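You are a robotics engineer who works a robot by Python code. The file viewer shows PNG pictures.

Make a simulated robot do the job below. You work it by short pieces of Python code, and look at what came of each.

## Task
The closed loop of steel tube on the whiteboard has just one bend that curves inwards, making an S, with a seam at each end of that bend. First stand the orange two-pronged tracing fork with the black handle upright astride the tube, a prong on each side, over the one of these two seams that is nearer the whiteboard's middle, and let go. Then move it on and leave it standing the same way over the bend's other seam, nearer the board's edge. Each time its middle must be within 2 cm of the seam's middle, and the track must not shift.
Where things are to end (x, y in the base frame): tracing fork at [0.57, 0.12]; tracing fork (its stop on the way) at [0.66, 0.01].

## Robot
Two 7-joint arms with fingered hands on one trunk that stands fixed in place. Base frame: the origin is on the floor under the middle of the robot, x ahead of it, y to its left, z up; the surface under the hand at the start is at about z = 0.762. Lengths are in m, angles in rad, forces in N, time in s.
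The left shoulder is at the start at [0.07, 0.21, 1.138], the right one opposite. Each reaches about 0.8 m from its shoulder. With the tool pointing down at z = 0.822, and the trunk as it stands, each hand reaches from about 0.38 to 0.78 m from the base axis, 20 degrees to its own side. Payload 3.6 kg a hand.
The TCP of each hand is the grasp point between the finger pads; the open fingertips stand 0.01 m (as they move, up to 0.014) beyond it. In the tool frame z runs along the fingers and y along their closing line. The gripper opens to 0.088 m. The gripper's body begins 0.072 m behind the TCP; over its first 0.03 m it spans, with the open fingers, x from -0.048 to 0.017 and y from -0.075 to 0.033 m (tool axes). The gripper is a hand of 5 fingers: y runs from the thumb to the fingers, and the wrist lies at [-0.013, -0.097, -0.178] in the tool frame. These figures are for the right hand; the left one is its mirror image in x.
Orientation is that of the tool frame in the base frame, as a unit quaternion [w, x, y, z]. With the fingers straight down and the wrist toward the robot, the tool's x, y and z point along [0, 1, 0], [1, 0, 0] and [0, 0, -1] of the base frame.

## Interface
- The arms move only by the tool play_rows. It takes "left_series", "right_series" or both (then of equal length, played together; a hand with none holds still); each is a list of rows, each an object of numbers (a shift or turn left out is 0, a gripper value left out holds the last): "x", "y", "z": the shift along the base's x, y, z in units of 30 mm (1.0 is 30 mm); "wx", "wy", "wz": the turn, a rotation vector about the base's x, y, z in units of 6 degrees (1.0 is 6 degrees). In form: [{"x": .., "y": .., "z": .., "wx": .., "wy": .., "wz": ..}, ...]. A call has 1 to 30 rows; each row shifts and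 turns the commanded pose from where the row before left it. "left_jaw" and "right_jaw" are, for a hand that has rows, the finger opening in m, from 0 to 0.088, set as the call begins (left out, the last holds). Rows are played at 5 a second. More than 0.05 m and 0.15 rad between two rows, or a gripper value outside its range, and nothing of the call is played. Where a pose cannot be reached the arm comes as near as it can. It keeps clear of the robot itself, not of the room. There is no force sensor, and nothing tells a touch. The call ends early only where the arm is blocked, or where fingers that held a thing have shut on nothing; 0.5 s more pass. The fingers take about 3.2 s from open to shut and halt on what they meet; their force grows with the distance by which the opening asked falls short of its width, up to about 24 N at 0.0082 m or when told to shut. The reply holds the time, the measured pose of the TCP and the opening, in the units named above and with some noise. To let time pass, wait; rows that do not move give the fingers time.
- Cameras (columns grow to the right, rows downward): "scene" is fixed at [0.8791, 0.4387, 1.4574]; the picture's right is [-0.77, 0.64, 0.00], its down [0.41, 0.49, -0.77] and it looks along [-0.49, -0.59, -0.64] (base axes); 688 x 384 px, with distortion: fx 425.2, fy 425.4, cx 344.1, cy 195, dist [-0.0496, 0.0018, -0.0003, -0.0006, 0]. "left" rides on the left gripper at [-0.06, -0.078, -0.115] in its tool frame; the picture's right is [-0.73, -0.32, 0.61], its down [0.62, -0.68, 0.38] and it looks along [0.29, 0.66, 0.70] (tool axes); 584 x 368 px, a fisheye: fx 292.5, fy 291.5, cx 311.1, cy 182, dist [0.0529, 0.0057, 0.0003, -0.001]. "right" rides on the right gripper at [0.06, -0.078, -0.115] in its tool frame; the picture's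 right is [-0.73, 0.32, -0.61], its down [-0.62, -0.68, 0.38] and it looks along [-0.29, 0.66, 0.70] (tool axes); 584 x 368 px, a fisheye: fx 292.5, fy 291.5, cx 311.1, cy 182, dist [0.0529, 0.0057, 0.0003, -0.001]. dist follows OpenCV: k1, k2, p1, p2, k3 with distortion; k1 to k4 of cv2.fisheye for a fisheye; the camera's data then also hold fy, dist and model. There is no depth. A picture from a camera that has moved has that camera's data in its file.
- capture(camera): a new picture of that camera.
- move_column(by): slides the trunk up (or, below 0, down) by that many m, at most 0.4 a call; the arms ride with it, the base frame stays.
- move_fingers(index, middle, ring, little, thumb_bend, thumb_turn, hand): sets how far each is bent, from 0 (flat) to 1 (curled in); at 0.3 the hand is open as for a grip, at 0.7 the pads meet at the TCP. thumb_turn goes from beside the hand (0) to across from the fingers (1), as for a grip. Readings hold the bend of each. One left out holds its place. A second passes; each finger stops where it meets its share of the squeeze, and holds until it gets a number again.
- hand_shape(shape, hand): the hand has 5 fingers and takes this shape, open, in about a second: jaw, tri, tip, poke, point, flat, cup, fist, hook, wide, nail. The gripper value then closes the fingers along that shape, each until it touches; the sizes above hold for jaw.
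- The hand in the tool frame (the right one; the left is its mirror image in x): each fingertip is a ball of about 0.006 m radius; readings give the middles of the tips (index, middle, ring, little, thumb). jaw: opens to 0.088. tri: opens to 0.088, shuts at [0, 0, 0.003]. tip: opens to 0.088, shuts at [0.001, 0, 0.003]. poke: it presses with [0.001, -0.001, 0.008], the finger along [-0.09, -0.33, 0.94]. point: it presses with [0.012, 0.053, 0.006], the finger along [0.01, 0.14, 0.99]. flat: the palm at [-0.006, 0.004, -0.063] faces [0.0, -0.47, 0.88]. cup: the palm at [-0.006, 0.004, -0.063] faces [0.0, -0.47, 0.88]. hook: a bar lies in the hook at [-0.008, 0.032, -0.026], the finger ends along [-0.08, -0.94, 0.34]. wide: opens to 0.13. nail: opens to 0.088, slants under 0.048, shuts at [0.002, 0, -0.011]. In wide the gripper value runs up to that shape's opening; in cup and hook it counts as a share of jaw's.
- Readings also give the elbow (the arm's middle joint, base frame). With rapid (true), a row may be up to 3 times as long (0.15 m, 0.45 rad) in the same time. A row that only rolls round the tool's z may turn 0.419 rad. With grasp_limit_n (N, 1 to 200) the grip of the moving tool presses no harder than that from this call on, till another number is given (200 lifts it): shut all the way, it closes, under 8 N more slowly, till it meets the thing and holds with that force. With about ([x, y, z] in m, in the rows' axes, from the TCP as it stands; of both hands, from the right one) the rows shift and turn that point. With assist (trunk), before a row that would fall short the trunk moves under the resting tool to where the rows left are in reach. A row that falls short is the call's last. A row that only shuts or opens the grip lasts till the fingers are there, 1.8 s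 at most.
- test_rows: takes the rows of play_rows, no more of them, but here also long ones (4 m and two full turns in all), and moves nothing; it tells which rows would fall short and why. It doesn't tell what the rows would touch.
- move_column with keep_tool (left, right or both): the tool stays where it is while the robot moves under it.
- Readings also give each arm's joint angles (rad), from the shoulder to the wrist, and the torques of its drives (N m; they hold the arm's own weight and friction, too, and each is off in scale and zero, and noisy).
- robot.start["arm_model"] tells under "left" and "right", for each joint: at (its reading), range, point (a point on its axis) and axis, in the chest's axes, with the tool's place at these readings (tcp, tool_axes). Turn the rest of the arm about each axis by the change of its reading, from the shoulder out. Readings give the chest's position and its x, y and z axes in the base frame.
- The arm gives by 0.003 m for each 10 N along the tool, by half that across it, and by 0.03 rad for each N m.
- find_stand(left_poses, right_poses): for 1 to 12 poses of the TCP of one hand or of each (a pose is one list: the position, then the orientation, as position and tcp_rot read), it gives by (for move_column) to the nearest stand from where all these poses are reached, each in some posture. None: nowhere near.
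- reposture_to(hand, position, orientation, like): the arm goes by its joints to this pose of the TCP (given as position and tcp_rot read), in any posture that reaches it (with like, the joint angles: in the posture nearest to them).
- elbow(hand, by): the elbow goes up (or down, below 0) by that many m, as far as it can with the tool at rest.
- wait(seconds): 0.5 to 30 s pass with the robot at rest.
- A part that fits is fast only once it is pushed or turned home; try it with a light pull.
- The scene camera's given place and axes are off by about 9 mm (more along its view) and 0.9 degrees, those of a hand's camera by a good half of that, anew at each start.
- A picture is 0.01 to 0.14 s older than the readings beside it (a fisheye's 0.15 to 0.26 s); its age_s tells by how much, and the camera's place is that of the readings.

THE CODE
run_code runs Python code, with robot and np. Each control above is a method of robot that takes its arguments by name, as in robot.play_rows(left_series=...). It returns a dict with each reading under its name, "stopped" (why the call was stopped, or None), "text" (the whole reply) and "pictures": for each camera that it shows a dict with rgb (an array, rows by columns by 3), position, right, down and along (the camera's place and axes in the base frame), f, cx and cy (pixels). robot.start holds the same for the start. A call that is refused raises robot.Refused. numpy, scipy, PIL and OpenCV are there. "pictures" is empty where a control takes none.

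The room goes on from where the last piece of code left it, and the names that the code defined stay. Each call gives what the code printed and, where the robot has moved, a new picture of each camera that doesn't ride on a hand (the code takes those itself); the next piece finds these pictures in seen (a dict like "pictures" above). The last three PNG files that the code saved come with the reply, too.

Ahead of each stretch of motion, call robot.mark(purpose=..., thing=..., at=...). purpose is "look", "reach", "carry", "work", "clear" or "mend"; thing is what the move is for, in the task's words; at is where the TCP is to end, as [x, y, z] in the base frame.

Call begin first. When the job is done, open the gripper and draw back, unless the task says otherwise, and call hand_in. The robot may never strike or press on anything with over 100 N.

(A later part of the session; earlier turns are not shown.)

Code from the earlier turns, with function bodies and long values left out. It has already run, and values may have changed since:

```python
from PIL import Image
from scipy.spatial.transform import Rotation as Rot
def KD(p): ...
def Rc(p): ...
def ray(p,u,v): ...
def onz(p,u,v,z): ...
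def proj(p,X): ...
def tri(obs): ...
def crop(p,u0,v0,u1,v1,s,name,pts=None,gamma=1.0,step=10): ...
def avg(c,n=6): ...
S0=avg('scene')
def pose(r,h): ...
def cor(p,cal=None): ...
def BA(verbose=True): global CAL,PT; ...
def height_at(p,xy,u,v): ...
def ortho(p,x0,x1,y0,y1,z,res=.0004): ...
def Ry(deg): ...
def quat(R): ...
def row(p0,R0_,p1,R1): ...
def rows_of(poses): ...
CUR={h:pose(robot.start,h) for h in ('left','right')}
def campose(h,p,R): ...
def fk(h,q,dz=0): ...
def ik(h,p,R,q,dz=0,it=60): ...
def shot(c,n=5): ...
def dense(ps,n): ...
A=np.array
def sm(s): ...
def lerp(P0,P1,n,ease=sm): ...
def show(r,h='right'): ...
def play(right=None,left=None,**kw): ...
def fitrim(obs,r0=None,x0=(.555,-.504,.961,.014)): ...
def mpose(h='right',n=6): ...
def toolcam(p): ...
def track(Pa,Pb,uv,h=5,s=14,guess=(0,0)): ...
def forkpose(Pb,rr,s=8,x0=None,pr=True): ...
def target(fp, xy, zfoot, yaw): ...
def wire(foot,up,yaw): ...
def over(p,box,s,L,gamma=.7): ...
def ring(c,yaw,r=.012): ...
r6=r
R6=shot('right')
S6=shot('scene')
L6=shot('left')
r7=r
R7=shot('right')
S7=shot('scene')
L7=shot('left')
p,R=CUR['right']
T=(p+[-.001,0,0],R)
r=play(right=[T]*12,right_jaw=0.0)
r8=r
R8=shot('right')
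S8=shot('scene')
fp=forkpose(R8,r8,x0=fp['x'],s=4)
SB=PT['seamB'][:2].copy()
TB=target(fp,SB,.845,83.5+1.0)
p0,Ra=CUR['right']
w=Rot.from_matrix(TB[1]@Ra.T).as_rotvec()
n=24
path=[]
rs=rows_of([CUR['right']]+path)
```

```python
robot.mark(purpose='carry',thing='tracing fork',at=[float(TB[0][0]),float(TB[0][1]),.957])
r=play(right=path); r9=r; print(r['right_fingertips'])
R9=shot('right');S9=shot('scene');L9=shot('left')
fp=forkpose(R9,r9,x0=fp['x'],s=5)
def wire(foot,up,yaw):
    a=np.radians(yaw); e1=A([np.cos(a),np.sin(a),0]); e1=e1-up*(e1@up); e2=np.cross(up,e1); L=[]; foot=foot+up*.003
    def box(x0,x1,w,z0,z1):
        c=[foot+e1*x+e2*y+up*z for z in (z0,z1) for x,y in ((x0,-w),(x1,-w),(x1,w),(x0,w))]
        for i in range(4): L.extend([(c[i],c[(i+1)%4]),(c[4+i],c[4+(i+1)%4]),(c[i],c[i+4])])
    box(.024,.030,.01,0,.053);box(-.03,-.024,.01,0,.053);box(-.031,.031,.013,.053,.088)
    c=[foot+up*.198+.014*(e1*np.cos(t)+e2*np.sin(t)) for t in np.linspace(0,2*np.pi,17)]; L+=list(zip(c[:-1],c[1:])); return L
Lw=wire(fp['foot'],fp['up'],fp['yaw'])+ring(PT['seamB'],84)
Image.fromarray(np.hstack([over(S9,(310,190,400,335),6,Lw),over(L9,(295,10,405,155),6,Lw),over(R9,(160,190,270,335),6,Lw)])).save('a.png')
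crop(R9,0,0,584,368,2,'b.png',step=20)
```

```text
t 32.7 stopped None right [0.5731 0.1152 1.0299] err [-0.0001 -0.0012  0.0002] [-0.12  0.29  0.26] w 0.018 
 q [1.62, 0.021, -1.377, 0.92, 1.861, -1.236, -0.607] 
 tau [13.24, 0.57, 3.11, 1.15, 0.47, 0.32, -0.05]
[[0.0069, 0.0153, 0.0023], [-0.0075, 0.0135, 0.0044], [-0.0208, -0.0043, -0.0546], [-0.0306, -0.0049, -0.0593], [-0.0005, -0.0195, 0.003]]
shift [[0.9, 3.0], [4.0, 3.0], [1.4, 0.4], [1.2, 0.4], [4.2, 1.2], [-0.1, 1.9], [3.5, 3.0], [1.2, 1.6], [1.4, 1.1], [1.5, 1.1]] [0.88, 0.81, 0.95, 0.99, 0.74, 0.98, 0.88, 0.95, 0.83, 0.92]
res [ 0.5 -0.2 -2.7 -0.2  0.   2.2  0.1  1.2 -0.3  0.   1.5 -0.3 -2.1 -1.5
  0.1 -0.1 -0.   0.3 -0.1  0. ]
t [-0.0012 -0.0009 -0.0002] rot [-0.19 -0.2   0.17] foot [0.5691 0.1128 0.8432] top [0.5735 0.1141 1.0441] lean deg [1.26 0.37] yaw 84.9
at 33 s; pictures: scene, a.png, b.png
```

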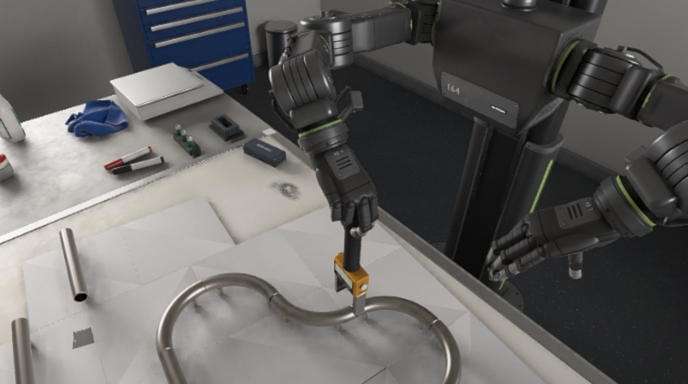

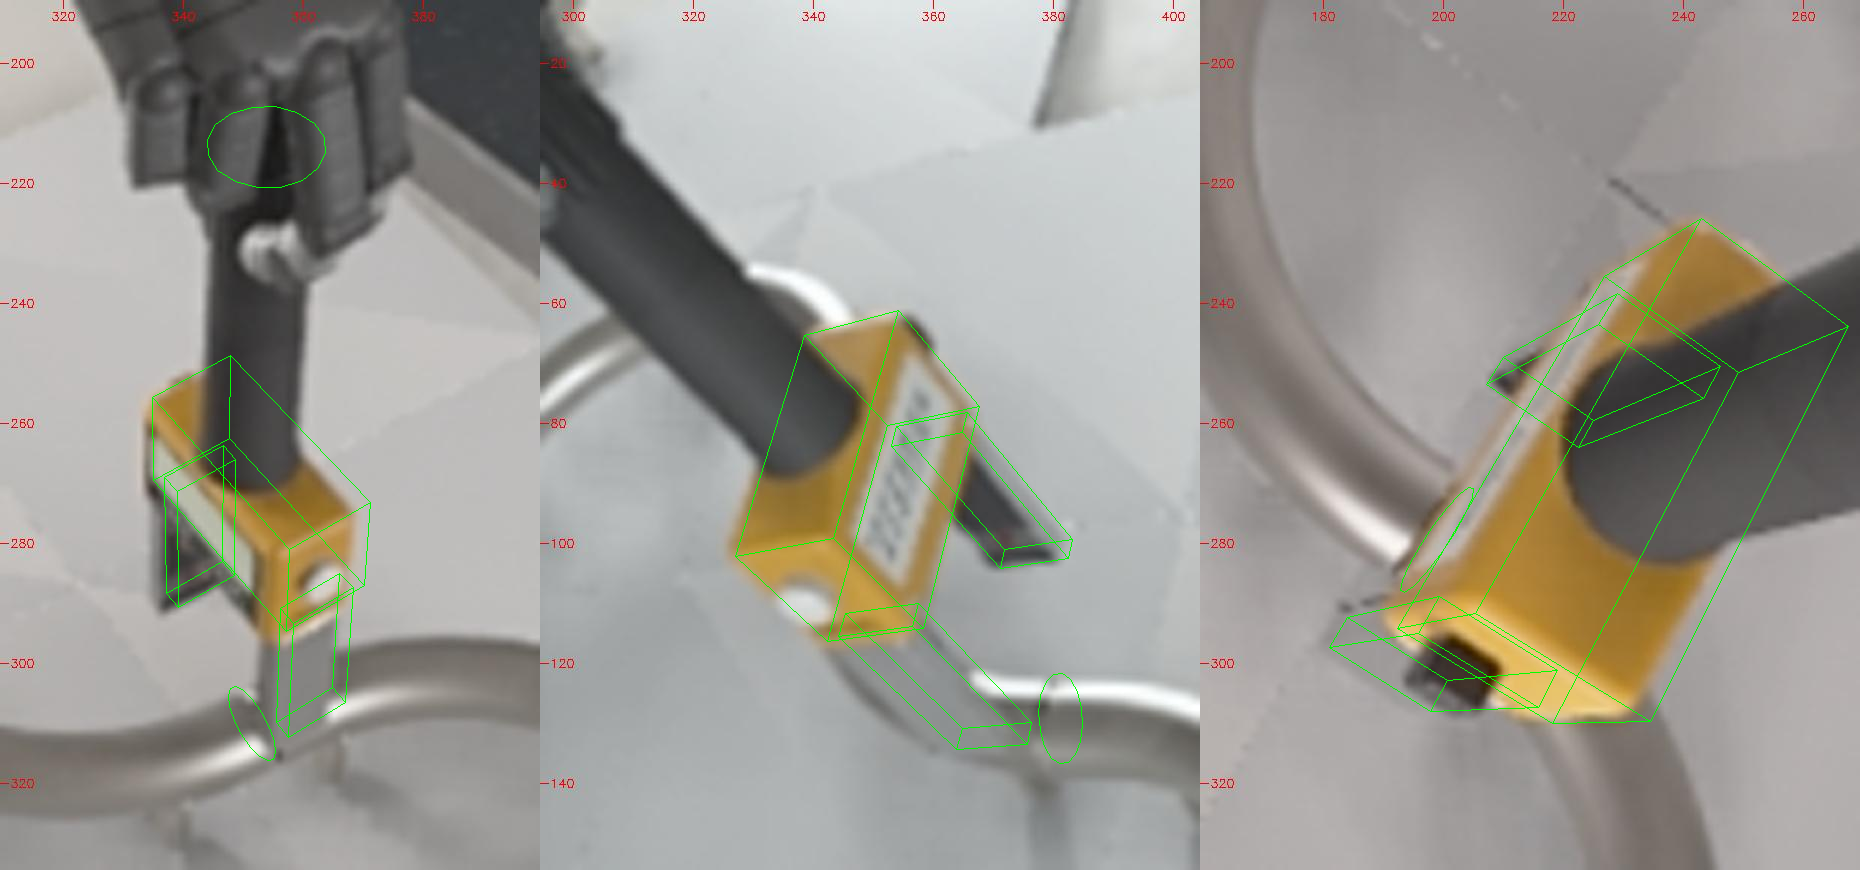

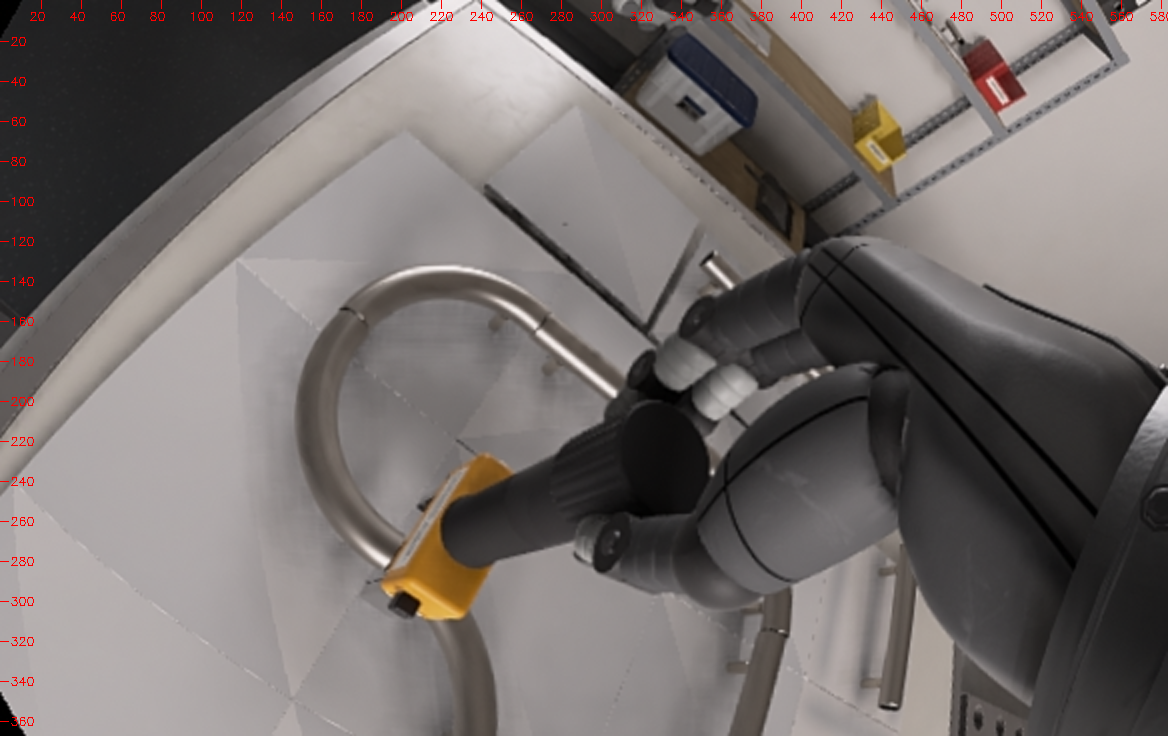

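```python
p,R=CUR['right']; T=(A([p[0]-.001,p[1]+.001,.956]),Rot.from_euler('y',-.3,degrees=True).as_matrix()@R)
robot.mark(purpose='carry',thing='tracing fork',at=T[0].tolist())
r=play(right=lerp(CUR['right'],T,11,ease=lambda s:sm(1-(1-s)**1.3))); r10=r; print(r['right_fingertips'])
R10=shot('right');S10=shot('scene');L10=shot('left')
Lw=wire(A([SB[0],SB[1],.771]),A([0,0,1.]),84)
Image.fromarray(np.hstack([over(S10,(310,215,400,360),6,Lw),over(L10,(310,30,420,175),6,Lw),over(R10,(160,190,270,335),6,Lw)])).save('a.png')
crop(R10,140,140,420,350,4,'b.png',step=20,gamma=.6)
crop(L10,310,50,430,170,8,'c.png')
```

```text
t 35.2 stopped None right [0.5726 0.1173 0.9573] err [ 0.0004 -0.0001  0.0013] [ 0.07 -0.11  0.03] w 0.0181 
 q [1.489, 0.045, -1.407, 0.981, 1.775, -1.127, -0.623] 
 tau [11.23, 0.21, 2.42, 1.7, 0.37, 0.05, -0.09]
[[0.0069, 0.0153, 0.0023], [-0.0083, 0.0129, 0.0025], [-0.0219, -0.0034, -0.0555], [-0.0306, -0.0049, -0.0593], [0.0002, -0.0204, 0.0028]]
at 35 s; pictures: scene, a.png, b.png, c.png
```

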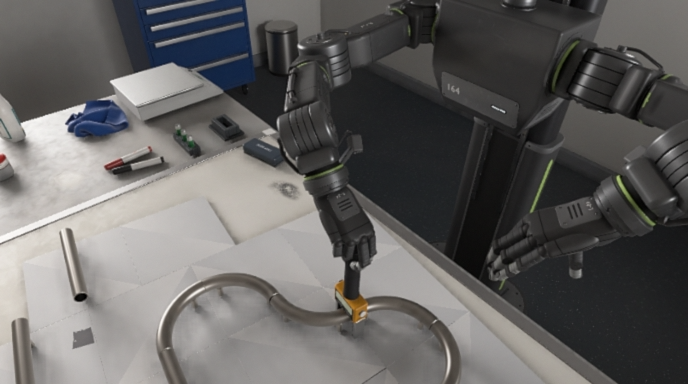

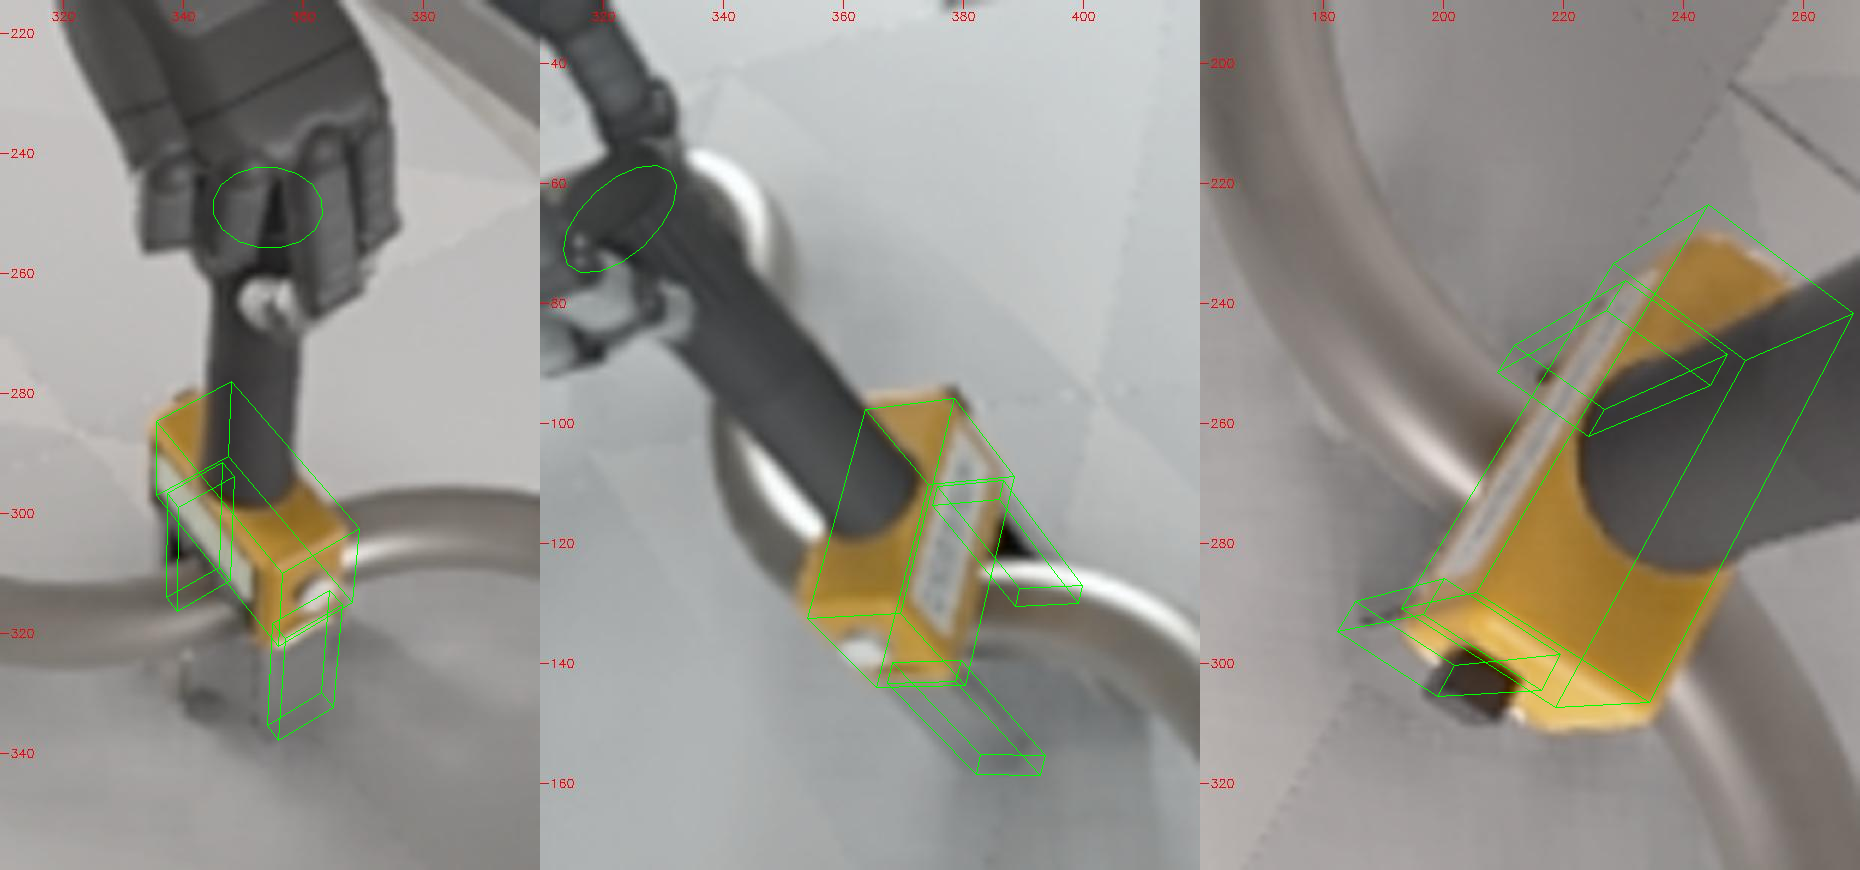

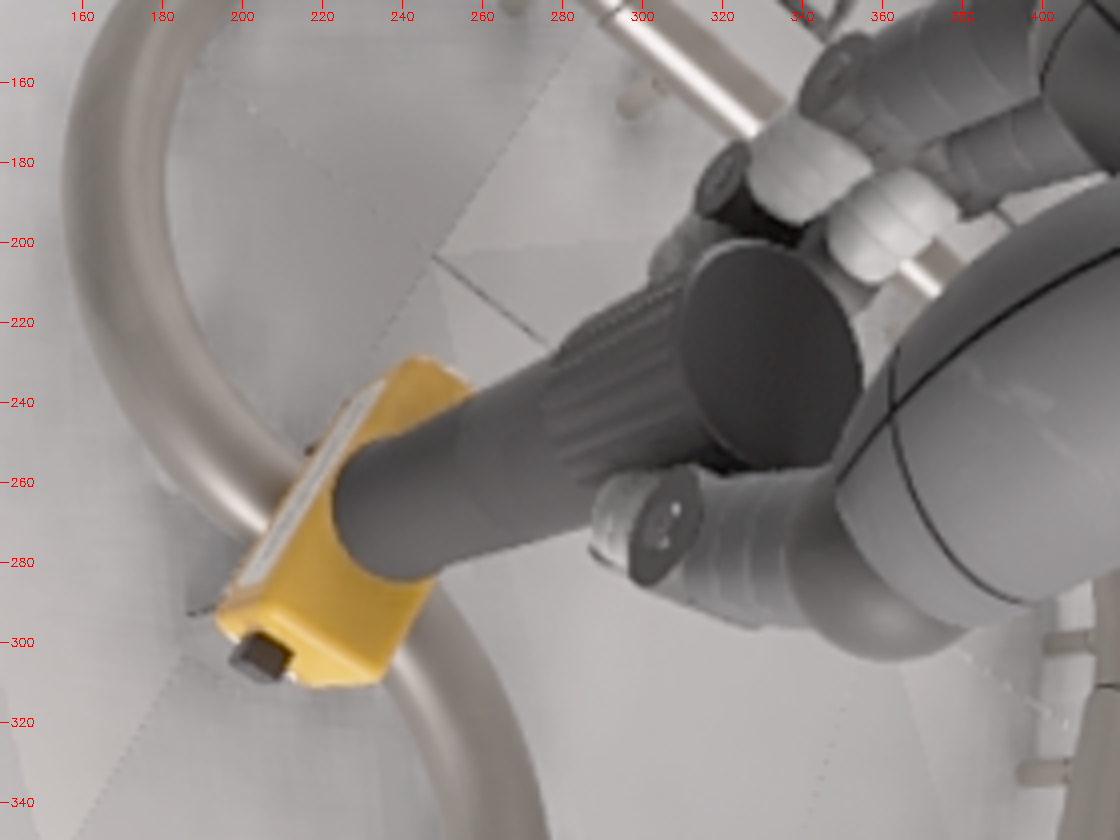

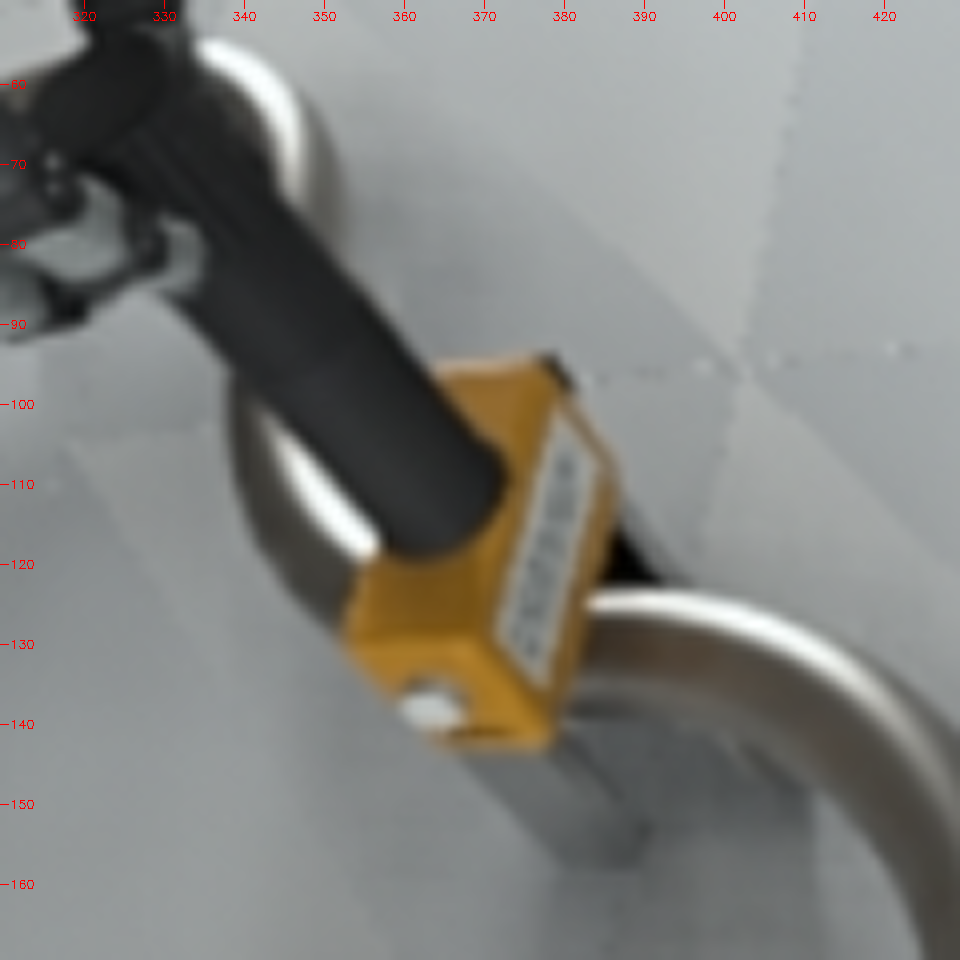

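```python
p0,Ra=CUR['right']; E=A([.55,.0,1.06]); n=12; path=[CUR['right']]+lerp(CUR['right'],(p0+[0,0,.001],Ra),7); p1=path[-1][0]
for i in range(1,n+1):
    s=sm(max(0,(i-4)/(n-4))); q=p1+(E-p1)*s; q[2]=p1[2]+(E[2]-p1[2])*sm(min(1,i/9)); path.append((q,Ra))
t=robot.test_rows(right_series=rows_of([CUR['right']]+path))['text']; print(t)
if t.startswith('every row'):
    robot.mark(purpose='clear',thing='tracing fork',at=E.tolist())
    r=play(right=path,right_jaw=.088); r11=r
    R11=shot('right');S11=shot('scene');L11=shot('left')
    Image.fromarray(np.hstack([over(S11,(310,215,400,360),6,Lw),over(L11,(310,30,420,175),6,Lw)])).save('a.png')
    Image.fromarray(over(R11,(0,0,584,368),2,Lw,gamma=1)).save('b.png')
    d=np.abs(S11['rgb'].astype(float)/S11['rgb'][200:,:250].mean()-S0['rgb']/S0['rgb'][200:,:250].mean()).mean(2)
    Image.fromarray((d*500).clip(0,255).astype(np.uint8)).resize((1376,768)).save('c.png')
    for uv in [(273,296),(433,323),(167,347),(203,284),(80,297),(83,338),(265,152)]: print(uv,track(S0,S11,uv,8,5))
```

```text
every row is in reach
right fingertips at the last pose, as now bent (base frame): [[0.544, 0.015, 1.057], [0.559, 0.012, 1.057], [0.572, -0.006, 1.115], [0.581, -0.008, 1.118], [0.549, -0.02, 1.057]]
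t 41.2 stopped None right [ 0.5491 -0.0016  1.0596] err [-0.0009 -0.0016 -0.0004] [ 0.07 -0.11  0.03] w 0.0875 
 q [1.696, 0.421, -1.44, 1.339, 1.984, -1.234, -0.571] 
 tau [12.29, 1.03, 3.53, 0.92, 0.42, 0.2, 0.04]
(273, 296) (array([273., 296.]), 0.9966684579849243)
(433, 323) (array([433., 323.]), 0.9908158779144287)
(167, 347) (array([167., 347.]), 0.9993637204170227)
(203, 284) (array([203., 284.]), 0.9989809989929199)
(80, 297) (array([ 80., 297.]), 0.9997611045837402)
(83, 338) (array([ 83., 338.]), 0.9961704015731812)
(265, 152) (array([265., 152.]), 0.99693363904953)
at 41 s; pictures: scene, a.png, b.png, c.png
```

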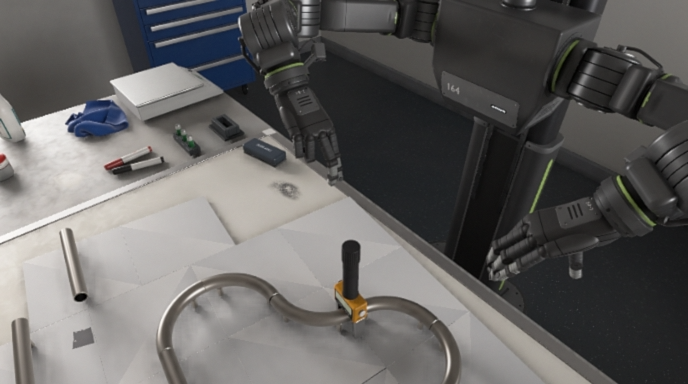

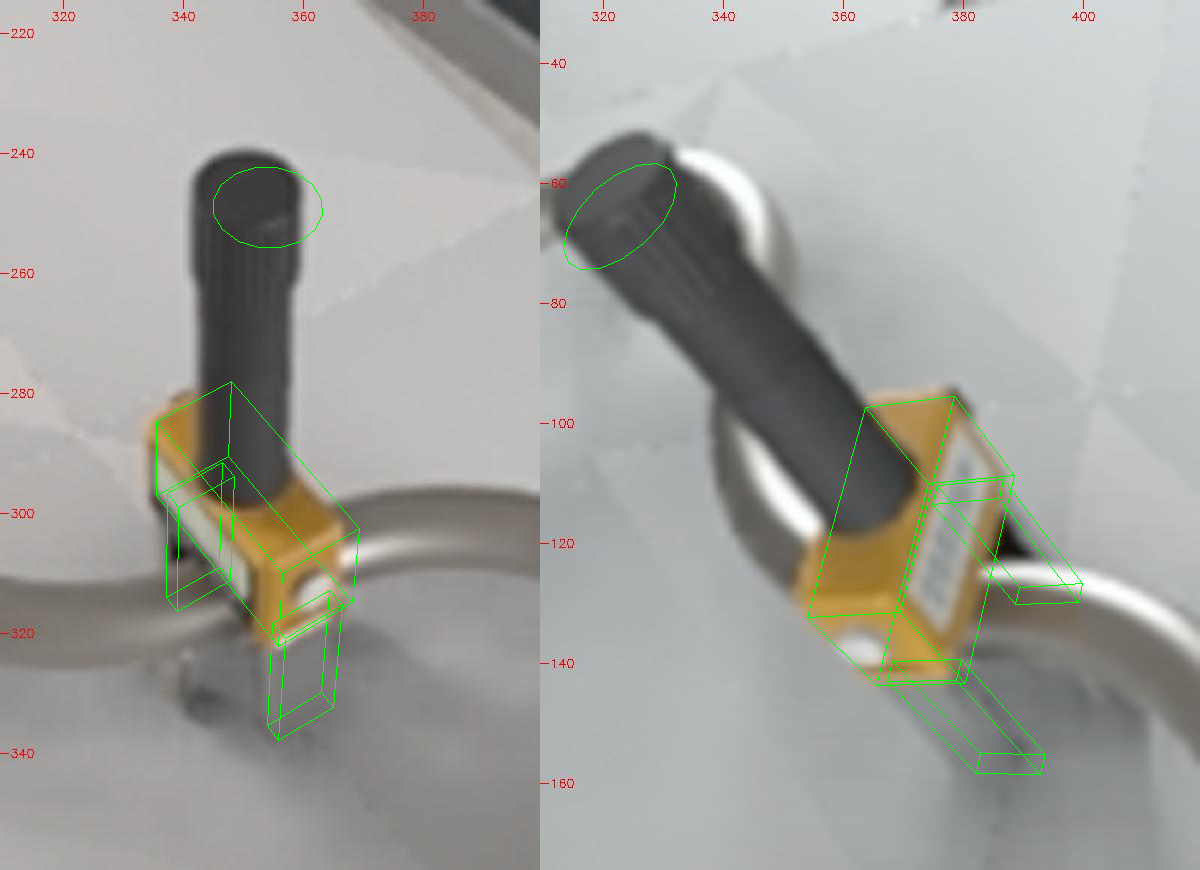

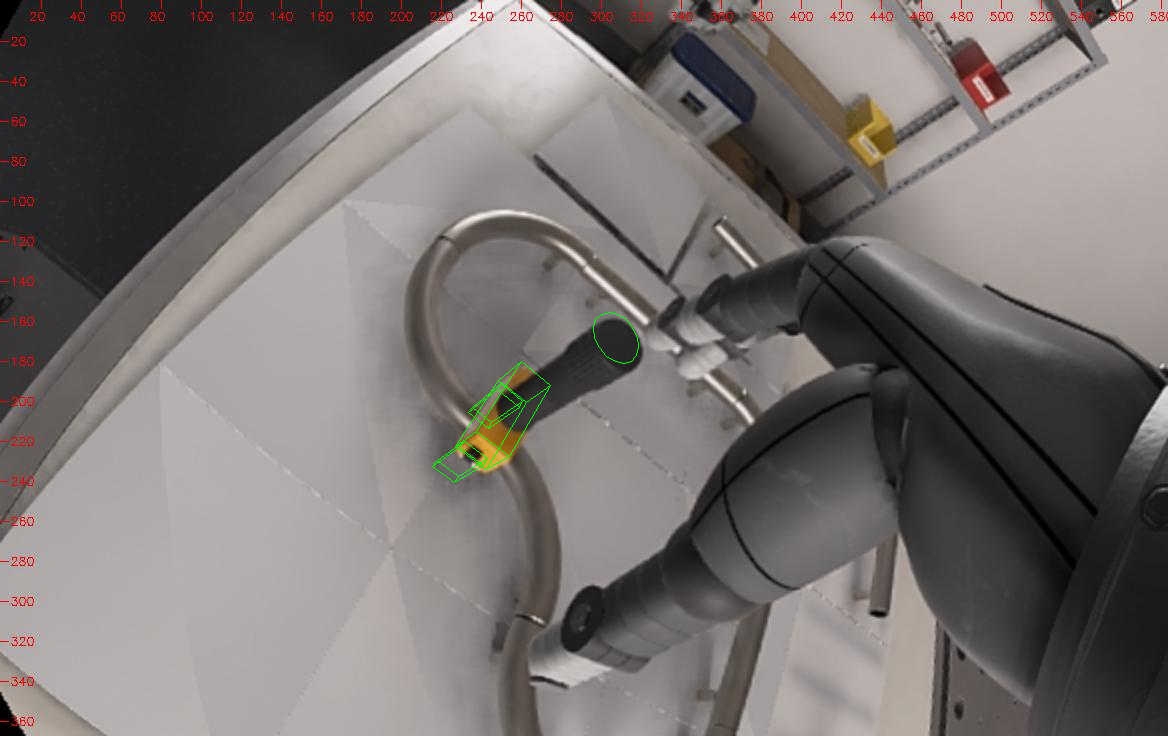

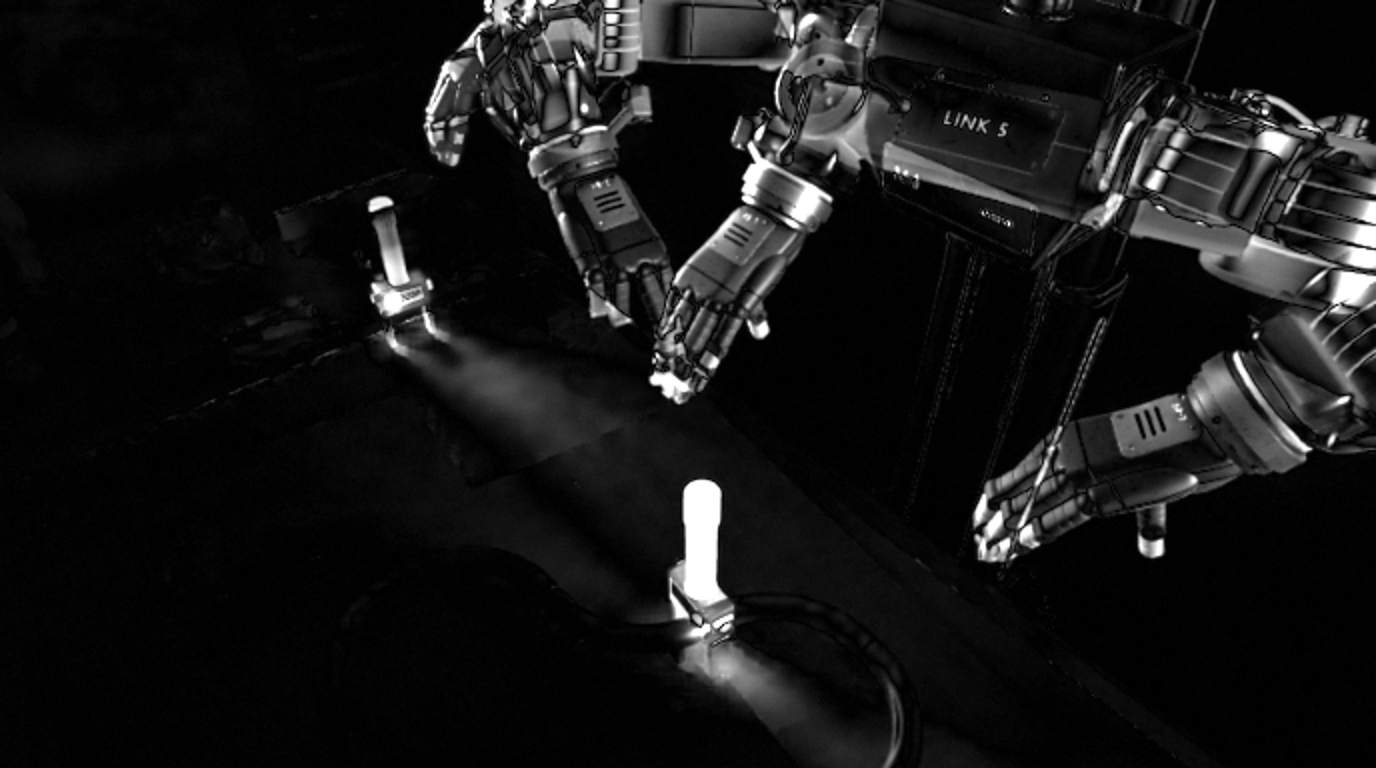

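```python
S12=shot('scene')
print('top',tri([(cor(S11),350.5,246.2),(cor(L11),321.3,60.3),(cor(R11),309,171.5)]),'seam',PT['seamB'])
print('drift',track(S11,S12,(350,246),10,4))
```

```text
top (array([0.57311396, 0.10984822, 0.97512192]), [0.0008396464146114077, 0.000500666601492675, 0.0006853255779108482]) seam [0.57166515 0.11583248 0.81431223]
drift (array([350., 246.]), 0.9996799826622009)
at 41 s; pictures: none, as the robot has not moved
```

Request:
hand_in()

```text
Handed in.
```

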